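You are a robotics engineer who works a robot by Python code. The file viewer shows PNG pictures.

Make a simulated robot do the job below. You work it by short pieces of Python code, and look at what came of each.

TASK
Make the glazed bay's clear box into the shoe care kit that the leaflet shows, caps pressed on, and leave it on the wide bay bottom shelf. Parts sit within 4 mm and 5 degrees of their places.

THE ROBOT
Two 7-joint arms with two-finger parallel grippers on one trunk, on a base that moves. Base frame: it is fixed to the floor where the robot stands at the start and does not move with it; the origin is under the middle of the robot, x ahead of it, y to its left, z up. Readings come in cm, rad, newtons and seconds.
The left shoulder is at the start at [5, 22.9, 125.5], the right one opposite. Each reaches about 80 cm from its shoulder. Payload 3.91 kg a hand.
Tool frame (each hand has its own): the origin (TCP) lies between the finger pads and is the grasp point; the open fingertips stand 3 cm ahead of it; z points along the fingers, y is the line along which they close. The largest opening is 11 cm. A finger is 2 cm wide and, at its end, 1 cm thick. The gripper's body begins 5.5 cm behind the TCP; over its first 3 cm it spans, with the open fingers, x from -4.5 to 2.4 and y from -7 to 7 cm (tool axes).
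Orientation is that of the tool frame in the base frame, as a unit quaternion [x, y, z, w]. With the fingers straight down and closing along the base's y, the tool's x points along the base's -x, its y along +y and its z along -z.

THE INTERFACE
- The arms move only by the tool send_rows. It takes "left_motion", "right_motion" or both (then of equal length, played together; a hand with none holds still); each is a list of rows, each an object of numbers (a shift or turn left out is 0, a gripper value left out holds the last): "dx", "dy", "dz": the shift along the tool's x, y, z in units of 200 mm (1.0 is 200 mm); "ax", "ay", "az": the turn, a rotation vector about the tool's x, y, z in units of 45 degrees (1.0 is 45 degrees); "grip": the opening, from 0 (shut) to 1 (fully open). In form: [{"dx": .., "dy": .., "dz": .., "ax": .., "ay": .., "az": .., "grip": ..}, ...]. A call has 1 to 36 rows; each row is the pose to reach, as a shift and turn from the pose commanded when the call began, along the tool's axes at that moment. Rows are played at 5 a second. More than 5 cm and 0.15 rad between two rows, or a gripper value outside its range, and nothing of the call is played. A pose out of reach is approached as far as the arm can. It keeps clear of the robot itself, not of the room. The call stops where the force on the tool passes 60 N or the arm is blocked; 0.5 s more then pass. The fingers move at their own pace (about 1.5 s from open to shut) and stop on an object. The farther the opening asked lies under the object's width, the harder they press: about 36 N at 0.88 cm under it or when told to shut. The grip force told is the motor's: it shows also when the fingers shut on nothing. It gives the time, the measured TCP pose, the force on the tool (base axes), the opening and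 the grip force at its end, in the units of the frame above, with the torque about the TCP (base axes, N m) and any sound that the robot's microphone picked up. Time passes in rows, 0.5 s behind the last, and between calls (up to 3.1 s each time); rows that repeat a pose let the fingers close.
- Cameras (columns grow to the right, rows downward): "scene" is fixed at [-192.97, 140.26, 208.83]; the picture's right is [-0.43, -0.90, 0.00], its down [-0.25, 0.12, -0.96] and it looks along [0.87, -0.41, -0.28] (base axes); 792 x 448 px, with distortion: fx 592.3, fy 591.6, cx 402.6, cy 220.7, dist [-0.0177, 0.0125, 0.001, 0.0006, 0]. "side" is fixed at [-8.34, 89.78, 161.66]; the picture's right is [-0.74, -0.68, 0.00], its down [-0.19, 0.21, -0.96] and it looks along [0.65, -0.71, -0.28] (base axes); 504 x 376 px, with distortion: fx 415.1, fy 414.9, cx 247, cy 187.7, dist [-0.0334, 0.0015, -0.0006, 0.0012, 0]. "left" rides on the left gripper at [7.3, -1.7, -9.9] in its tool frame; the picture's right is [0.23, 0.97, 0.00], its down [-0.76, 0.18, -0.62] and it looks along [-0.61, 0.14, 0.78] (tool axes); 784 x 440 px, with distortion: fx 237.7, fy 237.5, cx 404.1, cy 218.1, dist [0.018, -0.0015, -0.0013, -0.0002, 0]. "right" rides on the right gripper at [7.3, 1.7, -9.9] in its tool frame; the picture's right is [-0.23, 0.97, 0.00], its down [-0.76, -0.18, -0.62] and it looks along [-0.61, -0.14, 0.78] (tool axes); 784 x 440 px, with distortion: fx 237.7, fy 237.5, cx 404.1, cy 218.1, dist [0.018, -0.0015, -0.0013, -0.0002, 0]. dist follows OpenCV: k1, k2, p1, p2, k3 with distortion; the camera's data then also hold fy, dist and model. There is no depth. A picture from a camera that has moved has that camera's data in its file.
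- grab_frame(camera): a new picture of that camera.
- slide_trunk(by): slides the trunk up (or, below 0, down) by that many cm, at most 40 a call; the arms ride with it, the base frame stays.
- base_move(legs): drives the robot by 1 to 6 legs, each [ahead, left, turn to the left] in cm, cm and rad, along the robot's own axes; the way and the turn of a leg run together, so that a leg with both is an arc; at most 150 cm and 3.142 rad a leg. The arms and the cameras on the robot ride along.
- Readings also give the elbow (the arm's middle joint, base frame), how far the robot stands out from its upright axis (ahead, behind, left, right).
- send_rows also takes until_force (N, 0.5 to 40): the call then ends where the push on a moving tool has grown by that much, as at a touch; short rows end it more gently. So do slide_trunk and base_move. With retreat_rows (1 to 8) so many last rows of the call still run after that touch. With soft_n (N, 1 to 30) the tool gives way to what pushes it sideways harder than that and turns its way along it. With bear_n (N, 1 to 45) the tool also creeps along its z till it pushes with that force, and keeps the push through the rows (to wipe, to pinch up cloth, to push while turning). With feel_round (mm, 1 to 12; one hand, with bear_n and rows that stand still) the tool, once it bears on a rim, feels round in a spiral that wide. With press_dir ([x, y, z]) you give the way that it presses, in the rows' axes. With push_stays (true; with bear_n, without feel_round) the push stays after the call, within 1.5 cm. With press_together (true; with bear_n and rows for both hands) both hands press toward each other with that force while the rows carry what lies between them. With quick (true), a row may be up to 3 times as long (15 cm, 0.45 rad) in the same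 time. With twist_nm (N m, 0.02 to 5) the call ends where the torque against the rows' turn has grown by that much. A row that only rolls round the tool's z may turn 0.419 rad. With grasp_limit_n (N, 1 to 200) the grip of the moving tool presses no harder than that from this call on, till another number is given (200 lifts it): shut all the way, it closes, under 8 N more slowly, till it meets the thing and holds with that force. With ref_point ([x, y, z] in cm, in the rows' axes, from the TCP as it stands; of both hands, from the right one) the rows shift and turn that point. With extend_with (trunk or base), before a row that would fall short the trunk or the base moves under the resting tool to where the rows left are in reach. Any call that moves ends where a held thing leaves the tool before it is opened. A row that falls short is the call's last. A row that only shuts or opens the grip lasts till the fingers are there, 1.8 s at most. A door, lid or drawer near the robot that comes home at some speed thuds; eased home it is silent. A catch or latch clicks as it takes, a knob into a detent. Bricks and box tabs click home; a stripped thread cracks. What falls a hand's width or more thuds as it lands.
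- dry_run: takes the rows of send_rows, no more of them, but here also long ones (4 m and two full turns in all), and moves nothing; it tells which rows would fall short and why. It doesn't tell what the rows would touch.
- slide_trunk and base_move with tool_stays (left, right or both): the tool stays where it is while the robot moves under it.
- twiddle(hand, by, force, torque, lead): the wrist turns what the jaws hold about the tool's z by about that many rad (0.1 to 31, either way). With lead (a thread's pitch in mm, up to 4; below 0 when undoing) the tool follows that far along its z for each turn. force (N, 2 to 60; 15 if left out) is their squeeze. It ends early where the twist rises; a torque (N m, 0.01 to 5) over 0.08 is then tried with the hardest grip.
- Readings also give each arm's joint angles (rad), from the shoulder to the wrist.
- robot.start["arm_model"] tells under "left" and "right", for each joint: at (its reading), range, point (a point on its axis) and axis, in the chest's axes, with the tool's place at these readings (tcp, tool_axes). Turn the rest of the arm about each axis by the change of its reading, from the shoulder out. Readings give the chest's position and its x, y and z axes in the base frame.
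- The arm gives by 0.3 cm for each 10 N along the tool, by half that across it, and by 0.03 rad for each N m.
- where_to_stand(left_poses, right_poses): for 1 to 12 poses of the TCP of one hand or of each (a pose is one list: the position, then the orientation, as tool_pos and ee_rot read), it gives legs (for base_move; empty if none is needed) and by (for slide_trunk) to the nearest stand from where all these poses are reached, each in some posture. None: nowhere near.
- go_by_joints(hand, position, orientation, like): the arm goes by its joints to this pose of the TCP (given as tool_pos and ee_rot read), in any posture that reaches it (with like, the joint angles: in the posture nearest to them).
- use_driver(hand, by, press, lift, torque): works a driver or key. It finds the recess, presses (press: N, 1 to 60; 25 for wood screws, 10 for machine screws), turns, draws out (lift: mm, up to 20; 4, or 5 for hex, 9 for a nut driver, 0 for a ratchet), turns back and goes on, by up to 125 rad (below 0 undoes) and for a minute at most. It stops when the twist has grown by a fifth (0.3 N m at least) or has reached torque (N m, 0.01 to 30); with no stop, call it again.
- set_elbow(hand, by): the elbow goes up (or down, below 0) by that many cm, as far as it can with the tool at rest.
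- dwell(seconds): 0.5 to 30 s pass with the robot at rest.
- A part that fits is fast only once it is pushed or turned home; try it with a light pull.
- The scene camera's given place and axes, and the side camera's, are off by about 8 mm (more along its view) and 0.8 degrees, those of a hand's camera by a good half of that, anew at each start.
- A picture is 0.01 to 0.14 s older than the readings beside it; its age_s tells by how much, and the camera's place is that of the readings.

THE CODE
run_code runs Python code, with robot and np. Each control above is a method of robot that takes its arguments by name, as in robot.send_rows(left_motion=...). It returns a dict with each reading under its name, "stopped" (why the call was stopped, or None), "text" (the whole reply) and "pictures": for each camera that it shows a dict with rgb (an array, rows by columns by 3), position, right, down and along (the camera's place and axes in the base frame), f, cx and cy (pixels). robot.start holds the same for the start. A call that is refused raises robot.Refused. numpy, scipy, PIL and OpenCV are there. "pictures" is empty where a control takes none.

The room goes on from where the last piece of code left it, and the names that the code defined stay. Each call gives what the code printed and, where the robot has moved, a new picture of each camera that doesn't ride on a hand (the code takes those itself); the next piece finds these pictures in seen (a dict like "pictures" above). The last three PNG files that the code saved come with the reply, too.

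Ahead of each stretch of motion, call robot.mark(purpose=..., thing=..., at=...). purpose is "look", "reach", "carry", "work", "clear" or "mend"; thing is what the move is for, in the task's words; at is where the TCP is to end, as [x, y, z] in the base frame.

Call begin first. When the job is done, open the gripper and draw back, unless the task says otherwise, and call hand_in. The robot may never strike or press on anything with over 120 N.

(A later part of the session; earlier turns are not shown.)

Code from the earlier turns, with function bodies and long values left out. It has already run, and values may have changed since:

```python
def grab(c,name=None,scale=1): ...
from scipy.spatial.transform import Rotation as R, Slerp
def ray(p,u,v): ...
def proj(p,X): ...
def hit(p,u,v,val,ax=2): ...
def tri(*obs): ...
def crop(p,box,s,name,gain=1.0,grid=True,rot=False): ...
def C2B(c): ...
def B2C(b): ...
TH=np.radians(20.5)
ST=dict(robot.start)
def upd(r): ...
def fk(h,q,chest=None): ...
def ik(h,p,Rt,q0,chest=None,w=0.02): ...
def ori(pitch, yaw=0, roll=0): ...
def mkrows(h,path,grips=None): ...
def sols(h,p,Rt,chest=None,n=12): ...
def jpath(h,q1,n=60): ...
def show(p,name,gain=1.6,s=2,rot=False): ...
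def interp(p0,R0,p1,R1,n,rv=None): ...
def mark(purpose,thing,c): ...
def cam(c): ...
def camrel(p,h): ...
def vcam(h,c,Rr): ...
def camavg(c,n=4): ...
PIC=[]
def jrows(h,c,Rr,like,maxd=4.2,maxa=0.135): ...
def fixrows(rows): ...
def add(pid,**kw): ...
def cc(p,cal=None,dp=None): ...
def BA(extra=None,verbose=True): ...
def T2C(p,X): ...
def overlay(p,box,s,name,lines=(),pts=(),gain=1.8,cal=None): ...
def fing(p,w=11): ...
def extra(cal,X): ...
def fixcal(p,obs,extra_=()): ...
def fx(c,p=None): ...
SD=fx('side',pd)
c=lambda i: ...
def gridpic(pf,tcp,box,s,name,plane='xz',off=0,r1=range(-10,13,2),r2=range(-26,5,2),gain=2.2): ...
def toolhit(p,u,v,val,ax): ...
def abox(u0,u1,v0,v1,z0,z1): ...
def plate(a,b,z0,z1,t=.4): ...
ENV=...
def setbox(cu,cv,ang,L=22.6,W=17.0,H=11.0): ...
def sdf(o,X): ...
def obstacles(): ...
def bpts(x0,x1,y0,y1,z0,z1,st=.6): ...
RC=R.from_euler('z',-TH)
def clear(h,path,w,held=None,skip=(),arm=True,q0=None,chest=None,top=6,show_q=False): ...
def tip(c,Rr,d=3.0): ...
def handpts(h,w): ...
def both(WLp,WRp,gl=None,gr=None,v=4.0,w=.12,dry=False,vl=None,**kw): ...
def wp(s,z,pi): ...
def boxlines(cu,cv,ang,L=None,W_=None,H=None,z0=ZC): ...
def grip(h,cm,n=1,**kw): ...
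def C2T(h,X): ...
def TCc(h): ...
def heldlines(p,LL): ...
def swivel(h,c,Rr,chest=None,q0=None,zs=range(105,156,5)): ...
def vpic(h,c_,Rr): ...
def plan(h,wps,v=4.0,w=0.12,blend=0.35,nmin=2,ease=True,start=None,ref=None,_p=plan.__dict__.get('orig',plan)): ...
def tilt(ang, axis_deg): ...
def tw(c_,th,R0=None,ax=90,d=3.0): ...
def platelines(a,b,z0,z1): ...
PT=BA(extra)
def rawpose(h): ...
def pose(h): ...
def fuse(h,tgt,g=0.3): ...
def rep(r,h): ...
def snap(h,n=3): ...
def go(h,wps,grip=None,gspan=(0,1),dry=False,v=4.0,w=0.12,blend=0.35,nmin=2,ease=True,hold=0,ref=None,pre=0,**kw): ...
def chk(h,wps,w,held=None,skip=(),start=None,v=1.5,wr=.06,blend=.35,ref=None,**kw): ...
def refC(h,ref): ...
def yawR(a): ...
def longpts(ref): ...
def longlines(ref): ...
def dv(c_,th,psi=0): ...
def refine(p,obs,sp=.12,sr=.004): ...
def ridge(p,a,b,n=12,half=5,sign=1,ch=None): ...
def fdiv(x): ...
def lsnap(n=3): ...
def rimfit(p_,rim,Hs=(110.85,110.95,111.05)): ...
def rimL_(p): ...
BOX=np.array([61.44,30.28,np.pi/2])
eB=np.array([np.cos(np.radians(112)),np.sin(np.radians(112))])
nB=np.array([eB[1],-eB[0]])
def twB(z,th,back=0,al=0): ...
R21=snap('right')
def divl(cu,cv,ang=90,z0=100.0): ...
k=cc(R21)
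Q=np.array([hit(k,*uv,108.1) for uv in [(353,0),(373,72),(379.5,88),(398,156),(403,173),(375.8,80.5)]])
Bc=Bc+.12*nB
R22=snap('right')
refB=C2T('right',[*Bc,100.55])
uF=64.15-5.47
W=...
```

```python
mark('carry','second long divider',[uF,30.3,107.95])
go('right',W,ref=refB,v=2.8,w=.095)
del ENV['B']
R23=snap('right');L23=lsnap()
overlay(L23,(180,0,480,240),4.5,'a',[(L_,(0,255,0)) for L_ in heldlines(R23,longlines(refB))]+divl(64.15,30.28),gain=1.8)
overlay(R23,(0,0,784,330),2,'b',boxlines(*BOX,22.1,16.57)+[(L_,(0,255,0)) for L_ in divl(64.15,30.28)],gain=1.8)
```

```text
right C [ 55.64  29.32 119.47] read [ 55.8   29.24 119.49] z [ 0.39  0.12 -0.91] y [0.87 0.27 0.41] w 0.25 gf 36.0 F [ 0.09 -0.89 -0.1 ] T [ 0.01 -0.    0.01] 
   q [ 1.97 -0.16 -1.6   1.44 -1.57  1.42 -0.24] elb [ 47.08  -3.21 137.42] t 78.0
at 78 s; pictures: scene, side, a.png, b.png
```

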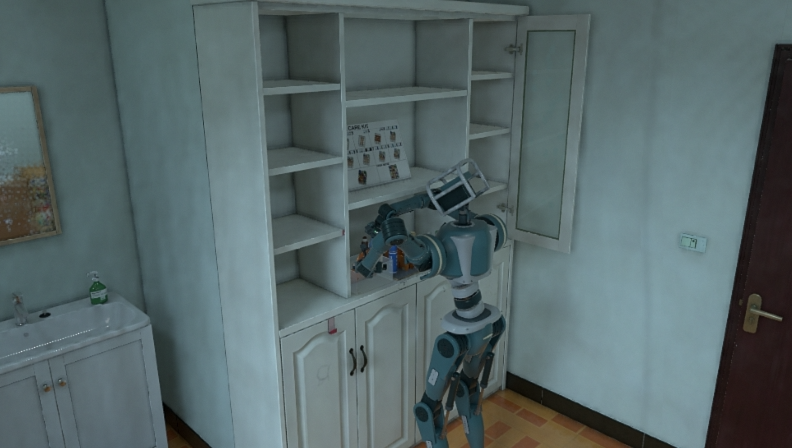

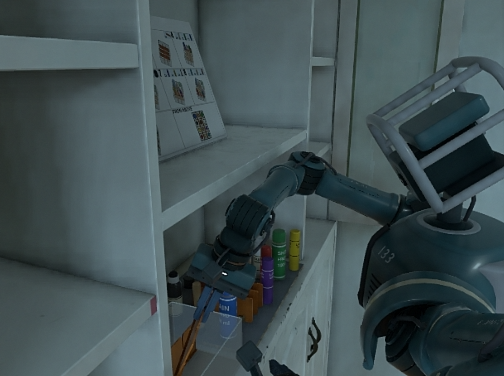

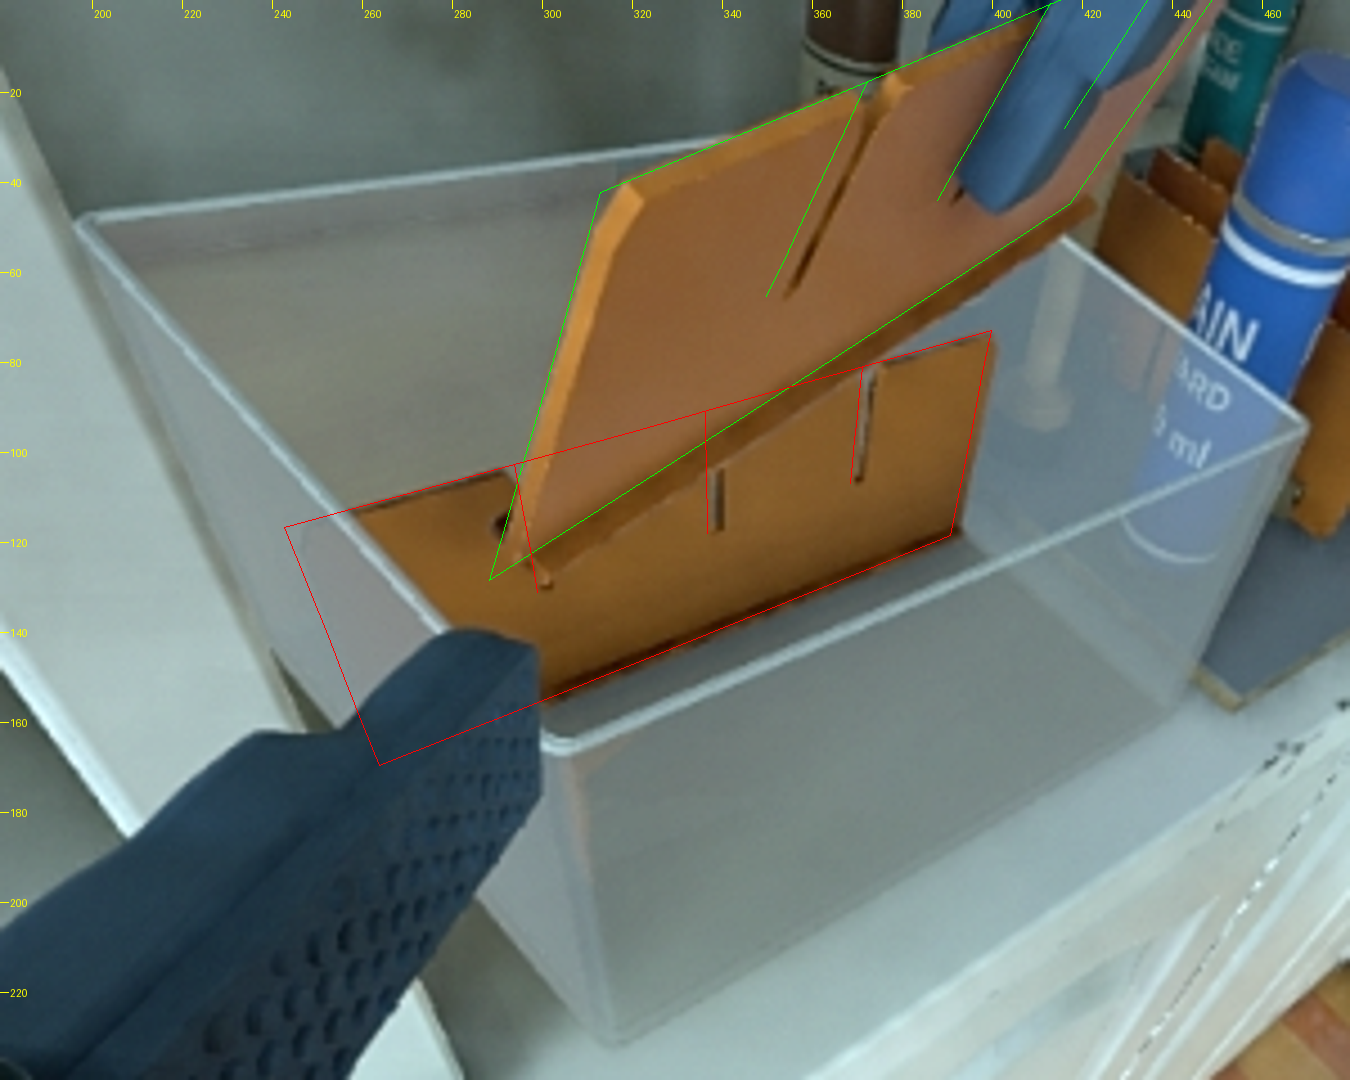

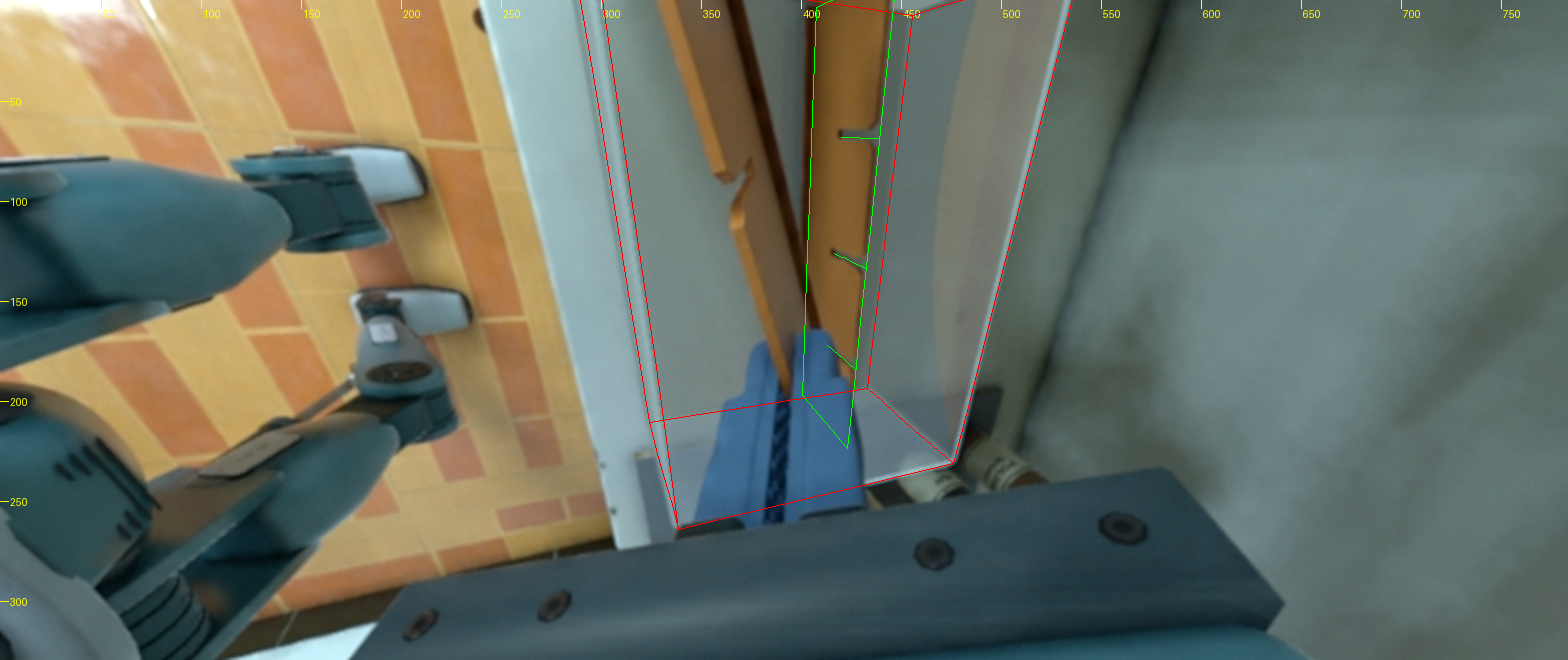

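```python
W2=[dv([uF,30.35,109.8],15,16),dv([uF,30.35,107.8],6,6),dv([uF,30.33,105.8],0,0),dv([uF,30.3,100.7],0,0)]
chk('right',W2,.25,longpts(refB),ref=refB,top=6,v=.8)
go('right',W2,ref=refB,v=1.3,w=.07,until_force=5)
R24=snap('right');L24=lsnap()
overlay(L24,(180,0,480,240),4.5,'a',[(L_,(0,255,0)) for L_ in heldlines(R24,longlines(refB))]+divl(64.15,30.28),gain=1.8)
overlay(R24,(100,0,700,280),2.6,'b',[(L_,(0,255,0)) for L_ in divl(64.15,30.28)]+heldlines(R24,longlines(refB)),gain=1.8)
rimfit(L24,{k_:v_ for k_,v_ in rimL_(L24).items() if k_=='left'},(110.95,))
```

```text
clear: wrist-shelf -0.1@4, held-box3 0.0@8, forearm-shelf 0.1@4, held-box1 0.1@17, held-counter 0.7@17, held-box0 1.8@1 | ik 0.00 [ 1.69 -0.35 -1.68  0.91 -1.39  1.52 -0.32]
right C [ 58.68  30.35 108.61] read [ 58.67  30.34 108.51] z [ 0.  0. -1.] y [1. 0. 0.] w 0.25 gf 35.5 F [-0.97  0.26 -0.2 ] T [ 0.04  0.02 -0.01] 
   q [ 1.69 -0.35 -1.68  0.92 -1.39  1.52 -0.32] elb [ 47.4    2.39 128.74] t 83.1
110.95 left 41.33 (0.05 deg, sd 0.01)
at 83 s; pictures: scene, side, a.png, b.png
```

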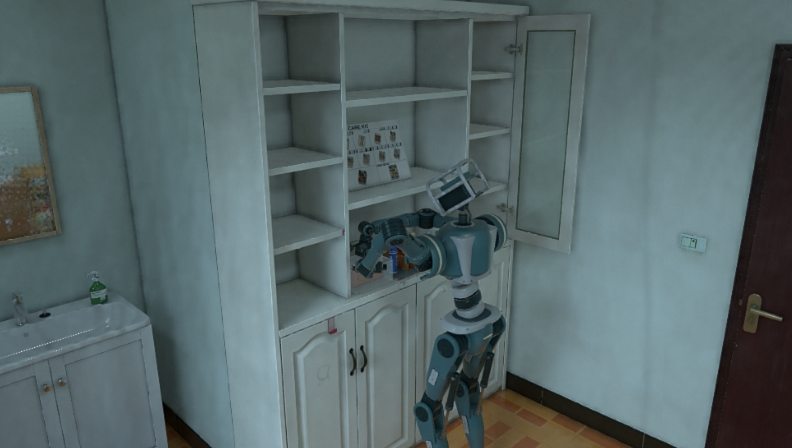

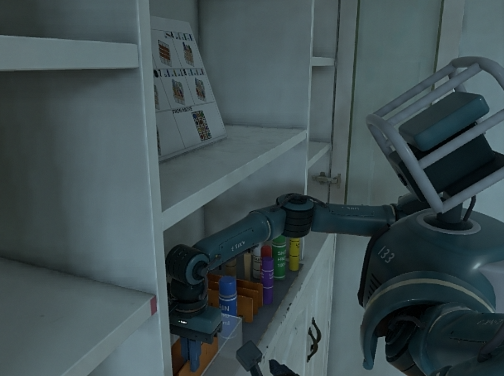

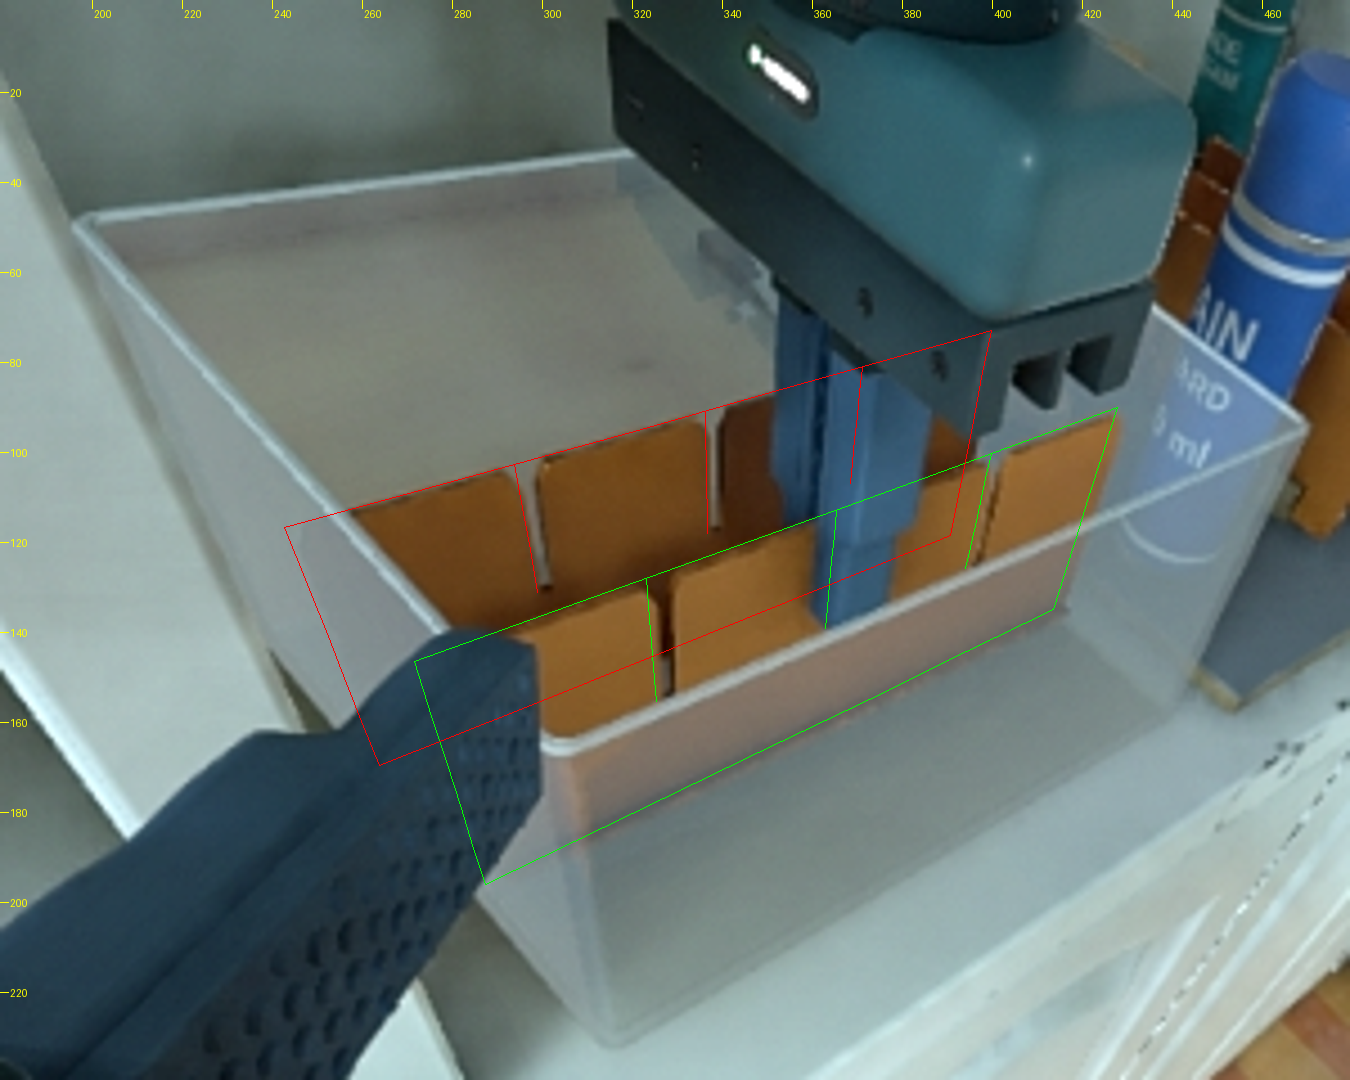

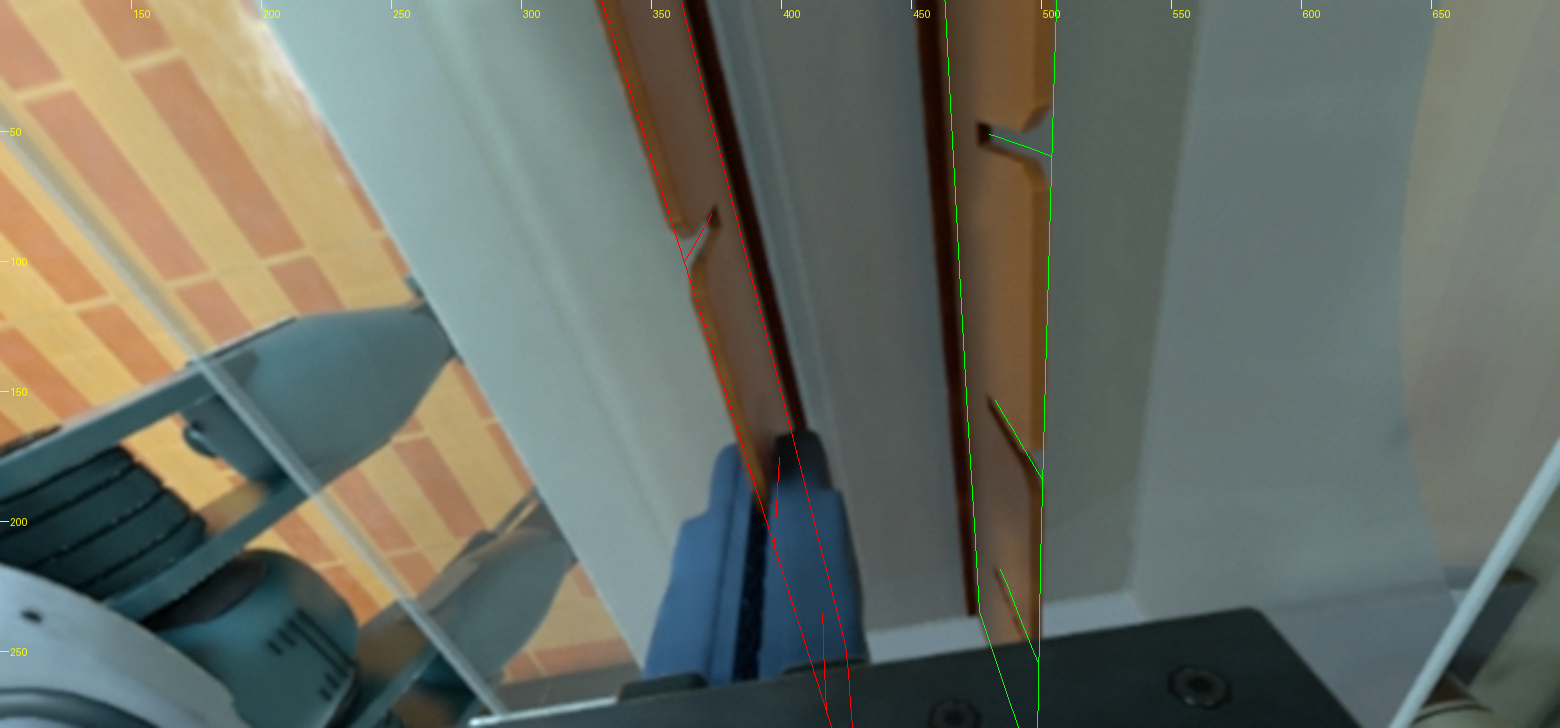

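```python
k=cc(PIC[7])
for v_,uvs in [(6.27,[(462,785),(466,942)]),(2.66,[(577,793),(584,958)]),(-.94,[(688,803),(699,980)])]:
    Q=[hit(k,350+x/6-.5,40+y/6-.5,v_,1) for x,y in uvs];print(Q,Q[0][0]-Q[1][0])
crop(R24,(320,0,530,260),5.5,'a',2.2)
crop(SD,(190,270,270,330),14,'b',1.8)
```

```text
[array([ 66.17,   6.27, 104.16]), array([ 60.95,   6.27, 104.13])] 5.220622280253643
[array([ 66.51,   2.66, 104.08]), array([ 61.07,   2.66, 103.8 ])] 5.444135888750793
[array([ 66.74,  -0.94, 104.03]), array([ 60.9 ,  -0.94, 103.59])] 5.847861635338134
at 83 s; pictures: a.png, b.png
```

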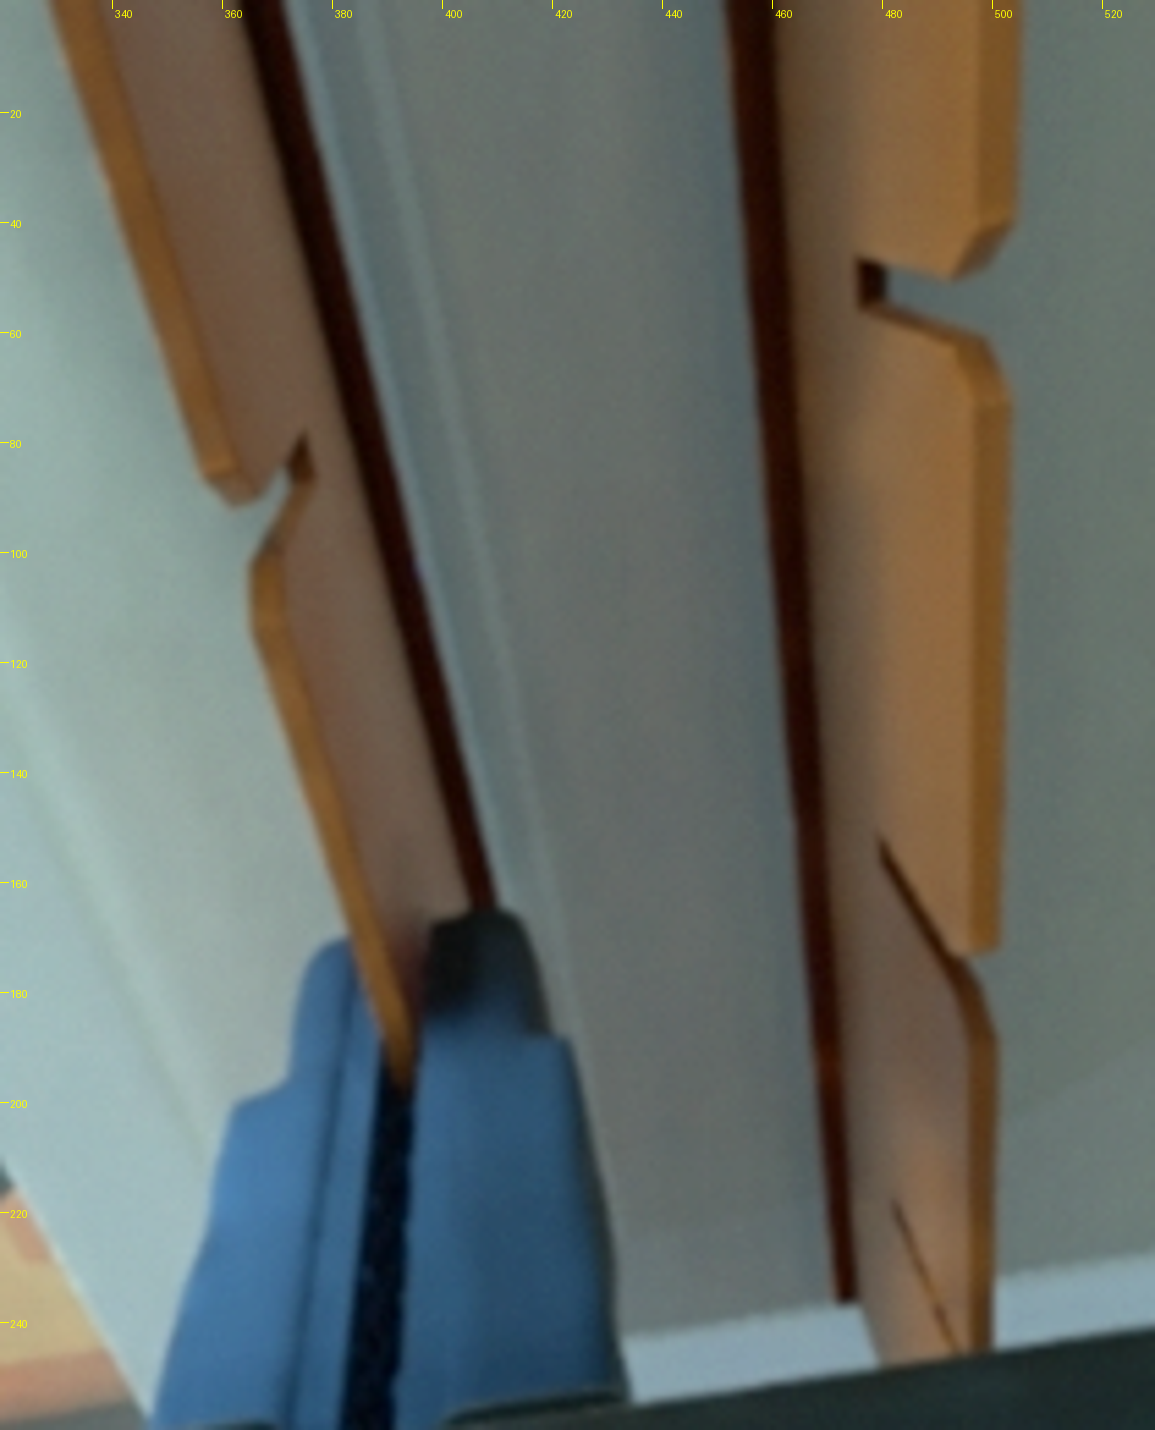

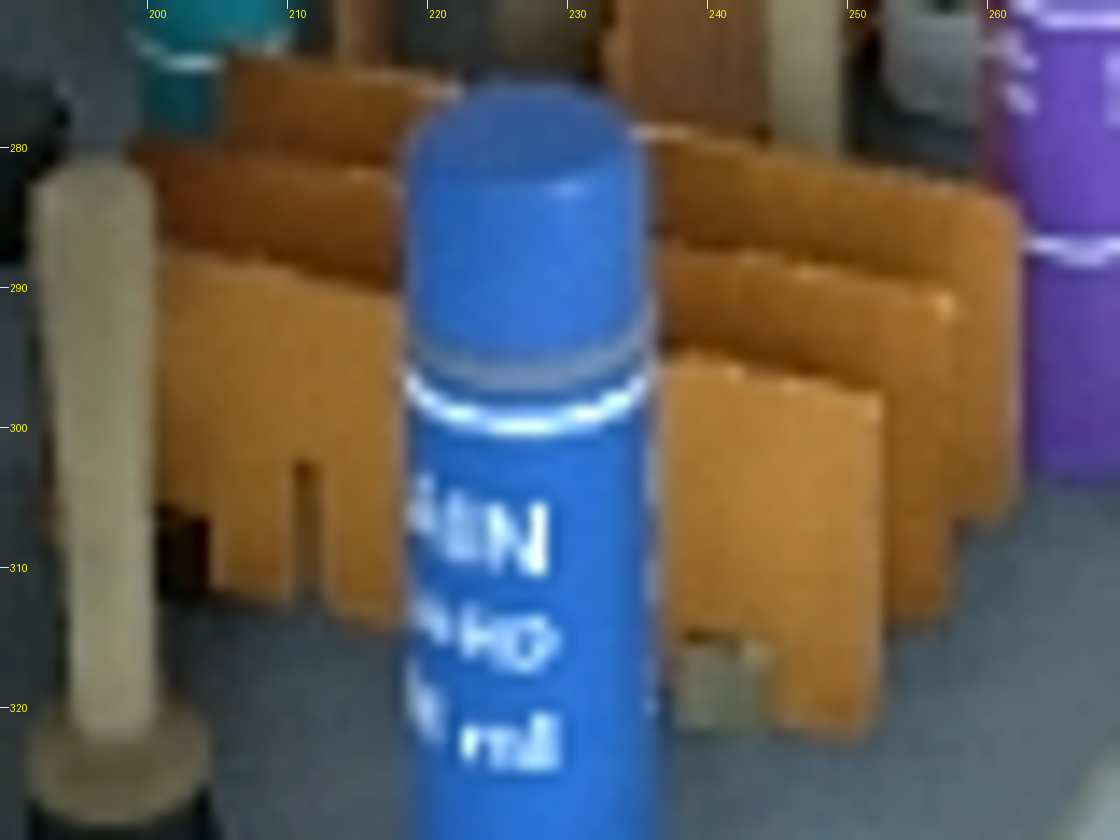

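```python
k=cc(R24);zr=107.5;zh=zr+refC('right',refB)[2]-100.0
print([hit(k,*uv,zr) for uv in[(501.6,3),(498,230),(500.2,55.5),(498.3,180)]])
print([hit(k,*uv,zh) for uv in[(333.8,2),(358.8,83),(367.5,112),(363.2,97.5),(390,185)]])
```

```text
[array([ 64.03,  37.37, 107.5 ]), array([ 64.07,  27.  , 107.5 ]), array([ 64.02,  35.91, 107.5 ]), array([ 64.05,  30.51, 107.5 ])]
[array([ 58.72,  38.61, 108.16]), array([ 58.72,  36.34, 108.16]), array([ 58.7 ,  35.31, 108.16]), array([ 58.71,  35.84, 108.16]), array([ 58.69,  31.85, 108.16])]
at 83 s; pictures: none, as the robot has not moved
```

```python
p=refC('right',refB)
go('right',[dv([p[0]-.12,p[1]+.04,100.45],0),dv([p[0]-.12,p[1]+.04,99.8],0)],ref=refB,v=.2,ease=False,until_force=3)
print(refC('right',refB))
```

```text
right C [ 58.56  30.39 108.04] read [ 58.53  30.39 108.03] z [-0. -0. -1.] y [ 1.  0. -0.] w 0.25 gf 36.0 F [-0.42 -0.27  0.7 ] T [ 0.03 -0.01 -0.01] 
   q [ 1.68 -0.35 -1.69  0.91 -1.39  1.52 -0.32] elb [ 47.36   2.72 128.56] t 84.8
  >> stopped in row 5 (right hand): the force on the tool changed by as much as was asked; the commanded pose now lies on the row's line, as far along as the tool got
[ 58.55  30.34 100.08]
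at 85 s; pictures: scene, side
```

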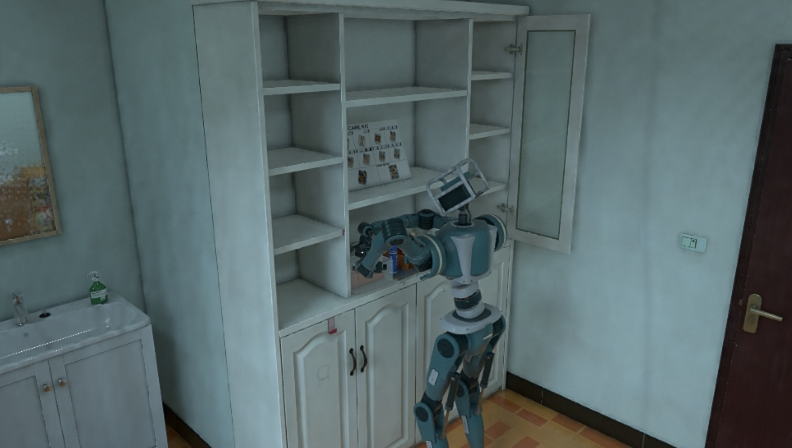

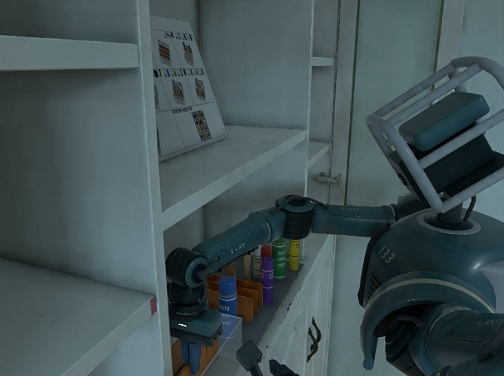

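```python
ENV['LA']=plate([64.04,19.6],[64.04,41.2],100,107.55,.35);ENV['LB']=plate([58.57,19.6],[58.57,41.2],100,107.55,.35)
def tp(c_,Rr,d=3.0): return (tip(c_,Rr,d),Rr)
W=[tw([58.56,30.39,109.2],0),tw([58.3,29.5,113],20,ori(90,82)),tw([59,22,118],42,ori(90,50)),tp([63.5,6.3,117.8],ori(45,0)),tp([63.8,6.12,112.8],ori(63)),tp([63.8,6.12,109.5],ori(88))]
q=chk('right',W,2.2,top=6)
go('right',W,dry=True,v=3.5)
ch=(np.r_[C2B([9.5,19,0])[:2],125.4],R.from_euler('z',TH+.21).as_matrix())
HC=6.95;LC=16.1;refX=np.array([0,0,7.9])
def crosspts(ref): return bpts(-LC/2,LC/2,-.15,.15,-HC,0)+ref
def crosslines(ref): return [np.array([[-LC/2,0,0],[LC/2,0,0],[LC/2,0,-HC],[-LC/2,0,-HC],[-LC/2,0,0]])+ref]+[np.array([[x,0,0],[x,0,-HC/2]])+ref for x in(-2.73,2.73)]
def cv_(c_,th,psi=0,pi=90): return (np.array(c_,float),yawR(psi)*tilt(th,0)*ori(pi,0))
def carryX(v0,v1): return [cv_([63.75,v0,104.8],0),cv_([63.7,v0,108.6],20),cv_([63.5,v0+.8,112.5],38),cv_([63,v0+3,117.6],53),cv_([61.8,v1-3.5,117.5],52,-8),cv_([61.3,v1,111.9],36,-15),cv_([61.3,v1,109.8],27,-14),cv_([61.3,v1,108.2],17,0),cv_([61.3,v1,106],4),cv_([61.3,v1,104],0)]
print((RC*cv_([0,0,0],40)[1]).as_matrix()[:,2])
for nm,v0,v1 in(('c1',6.12,30.37),('c2',2.5,35.83),('c3',-1.1,24.9)):
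    q2=chk('right',carryX(v0,v1),.25,crosspts(refX),skip=['c1','c2','c3'][:int(nm[1])]+['LA','LB'],ref=refX,start=([63.75,v0,108.5],ori(90)),q0=q,chest=ch,top=8,v=2,wr=.08)
```

```text
clear: finger-LB 0.9@0, finger-blue 1.1@28, forearm-shelf 1.3@14, finger-c1 2.1@48, wrist-shelf 2.2@7, finger-c2 2.3@48 | ik 0.00 [ 1.79  0.39 -1.69  1.51 -1.4   1.53  1.1 ]
26 every row is in reach
[ 0.    0.64 -0.77]
  clear: held-box0 -0.1@31, forearm-shelf 0.2@34, held-box2 0.2@32, held-mat 1.1@0, wrist-shelf 1.2@23, rail-blue 1.3@0, held-counter 1.6@0, ctrl-blue 1.7@0 | ik 0.00 [ 1.85  0.09 -1.85  1.13 -1.21  1.47  1.2 ]
  clear: forearm-shelf -0.3@34, held-box0 -0.1@36, held-box2 0.2@37, held-mat 1.1@0, wrist-shelf 1.2@28, held-counter 1.6@0, rail-brush2 1.7@0, held-blue 1.8@18 | ik 0.00 [ 1.83 -0.13 -1.89  0.86 -1.15  1.49  1.13]
  clear: held-box0 -0.1@32, forearm-shelf -0.1@35, held-purple 0.0@6, held-box2 0.2@33, finger-brush2 0.5@7, held-brush2 0.6@6, held-teal 0.9@6, held-mat 1.1@0 | ik 0.00 [ 1.89  0.26 -1.89  1.33 -1.21  1.43  1.21]
at 85 s; pictures: scene, side
```

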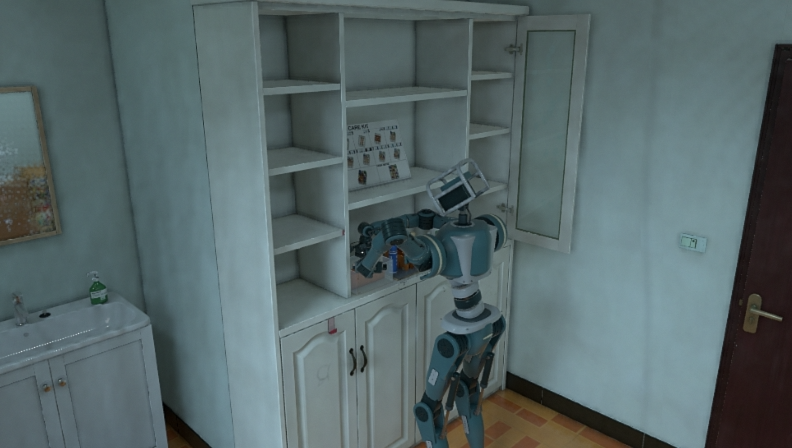

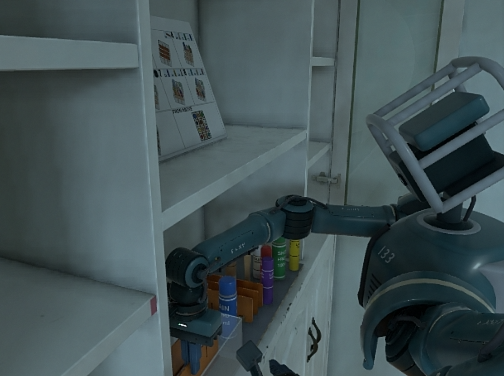

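```python
W[2]=tw([59,22,118.5],42,ori(90,50))
mark('clear','second long divider',W[0][0])
grip('right',2.0)
R25=snap('right')
mark('reach','first cross divider',[63.75,6.12,108.4])
go('right',W,v=3.2,w=.12)
R26=snap('right');L26=lsnap()
def xl(cu,cv,ang=0,z0=100.55):
    e=np.array([np.cos(np.radians(ang)),np.sin(np.radians(ang)),0]);c0=np.array([cu,cv,z0])
    return [np.array([c0+e*x+[0,0,z] for x,z in[(-LC/2,0),(LC/2,0),(LC/2,HC),(-LC/2,HC),(-LC/2,0)]])]+[np.array([c0+e*x,c0+e*x+[0,0,HC/2]]) for x in(-2.73,2.73)]
overlay(L26,(180,0,480,240),4,'a',divl(64.04,30.4)+divl(58.57,30.37),gain=1.8)
overlay(R26,(200,0,700,280),3,'b',xl(63.75,6.13)+xl(63.75,2.5)+xl(63.75,-1.1),gain=2.4)
```

```text
right C [ 58.56  30.39 108.04] read [ 58.53  30.39 108.02] z [-0. -0. -1.] y [ 1.  0. -0.] w 2.05 gf 0.0 F [-0.01 -0.32 -0.6 ] T [0.   0.01 0.02] 
   q [ 1.68 -0.35 -1.69  0.91 -1.39  1.51 -0.32] elb [ 47.36   2.72 128.56] t 85.3
right C [ 63.67   6.1  112.52] read [ 63.61   6.07 112.57] z [ 0.03  0.   -1.  ] y [-0. -1. -0.] w 2.05 gf 0.1 F [-0.08 -0.5   0.2 ] T [ 0.03 -0.01  0.  ] 
   q [ 1.81  0.39 -1.71  1.51 -1.37  1.52  1.11] elb [ 47.81 -19.4  132.07] t 90.8
at 91 s; pictures: scene, side, a.png, b.png
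```

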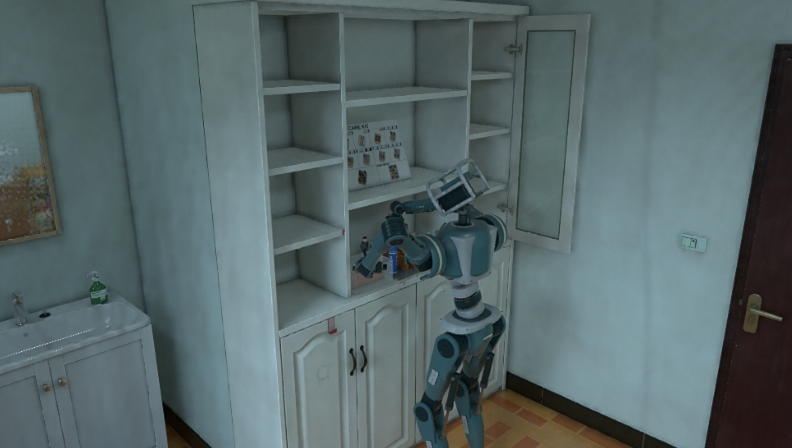

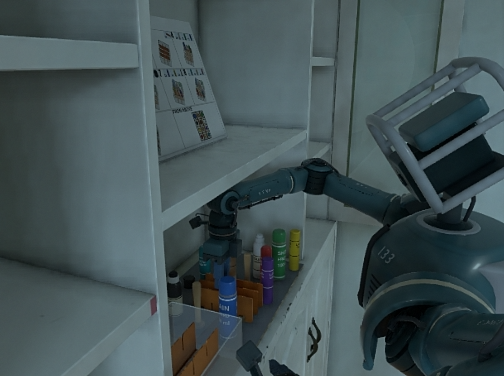

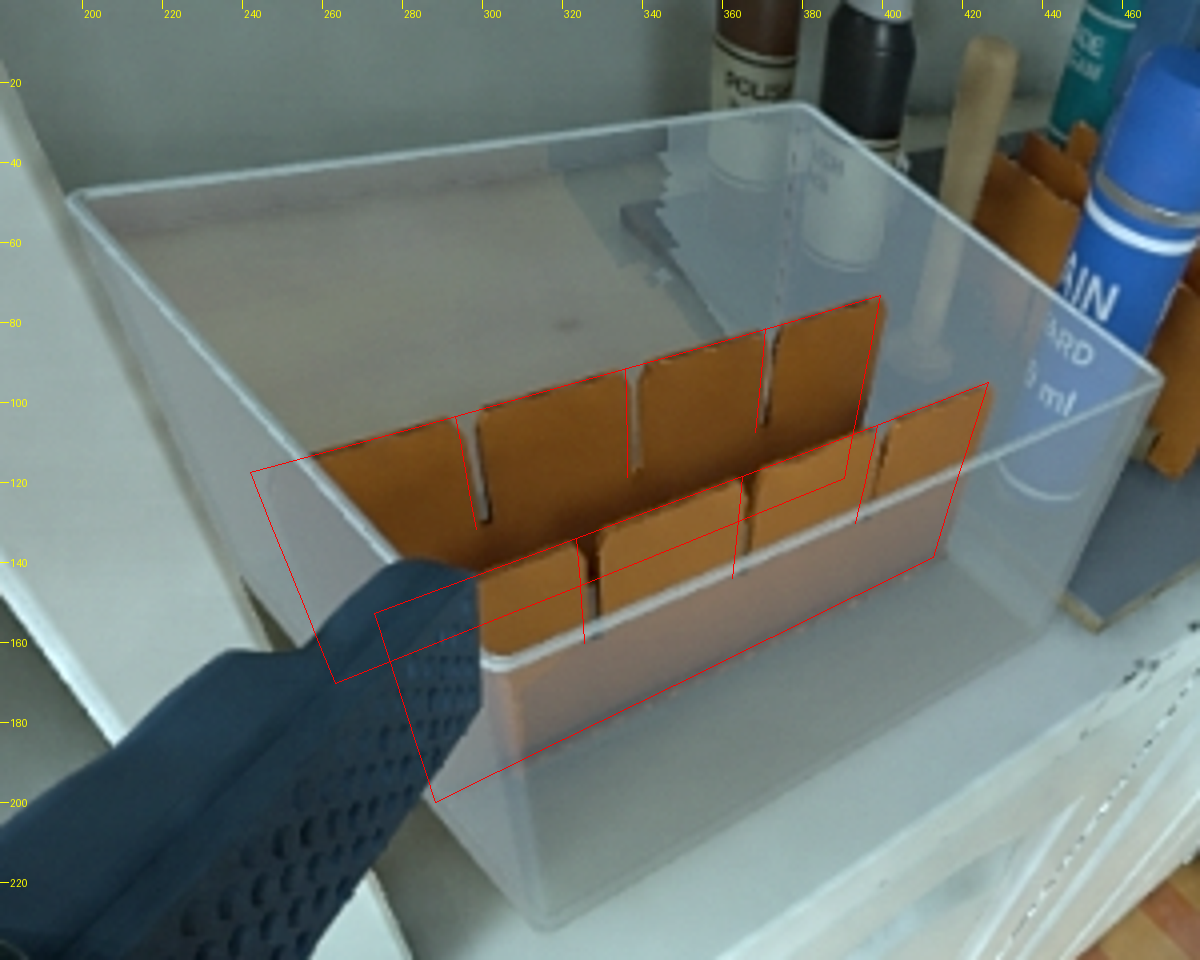

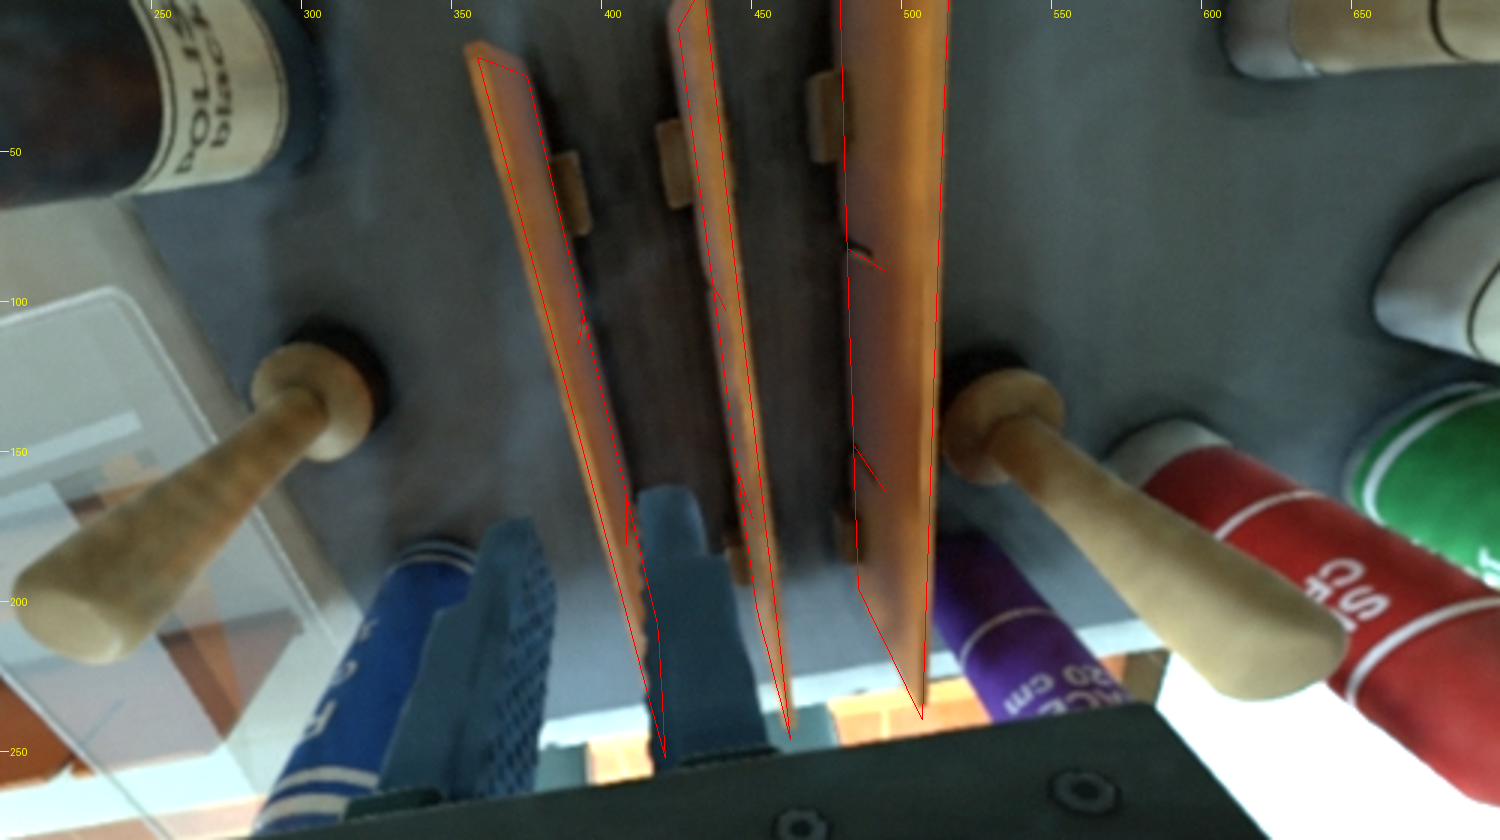

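```python
k=cc(R26)
print('far end',hit(k,357.5,14,107.5),'near ends',hit(k,462.5,247,107.5),hit(k,506.5,239,107.5),'c3 slot',hit(k,485,82,-.95,1))
r=upd(robot.base_move(legs=[[-3.85,6.44,.21]],tool_stays='both'))
for h in('left','right'): fuse(h,None);rep(r,h)
print(B2C(ST['chest position']),ST['robot x, y, heading'])
R27=snap('right');L27=snap('left')
overlay(L27,(180,0,580,240),3.5,'a',divl(64.04,30.4)+divl(58.57,30.37),[PT[k_] for k_ in PT],gain=1.8)
overlay(R27,(200,0,700,280),3,'b',xl(63.85,6.13)+xl(63.85,2.5)+xl(63.85,-1.1),gain=2.4)
```

```text
far end [ 71.97   6.13 107.5 ] near ends [ 55.59   2.56 107.5 ] [ 55.74  -1.06 107.5 ] c3 slot [ 66.75  -0.95 102.17]
  (pose taken from the reading)
left C [ 43.34  41.59 116.35] read [ 43.34  41.59 116.35] z [ 0.64 -0.7  -0.33] y [-0.74 -0.68  0.  ] w 11.0 gf 0.2 F [0. 0. 0.] T [-0.04  0.04  0.  ] 
   q [-0.46  1.91  0.23  2.42  0.66  0.1  -2.24] elb [  9.68  72.4  134.14] t 93.9
  (pose taken from the reading)
right C [ 63.64   6.43 112.56] read [ 63.64   6.43 112.56] z [ 0.03 -0.   -1.  ] y [ 0.01 -1.    0.  ] w 2.05 gf 0.1 F [-0.07 -0.19  0.4 ] T [0.   0.   0.02] 
   q [ 1.84  0.8  -1.76  1.62 -1.41  1.55  1.01] elb [ 45.37 -18.22 131.05] t 93.9
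[  9.43  19.   125.59] [2.23, 21.17, 0.573]
at 94 s; pictures: scene, side, a.png, b.png
```

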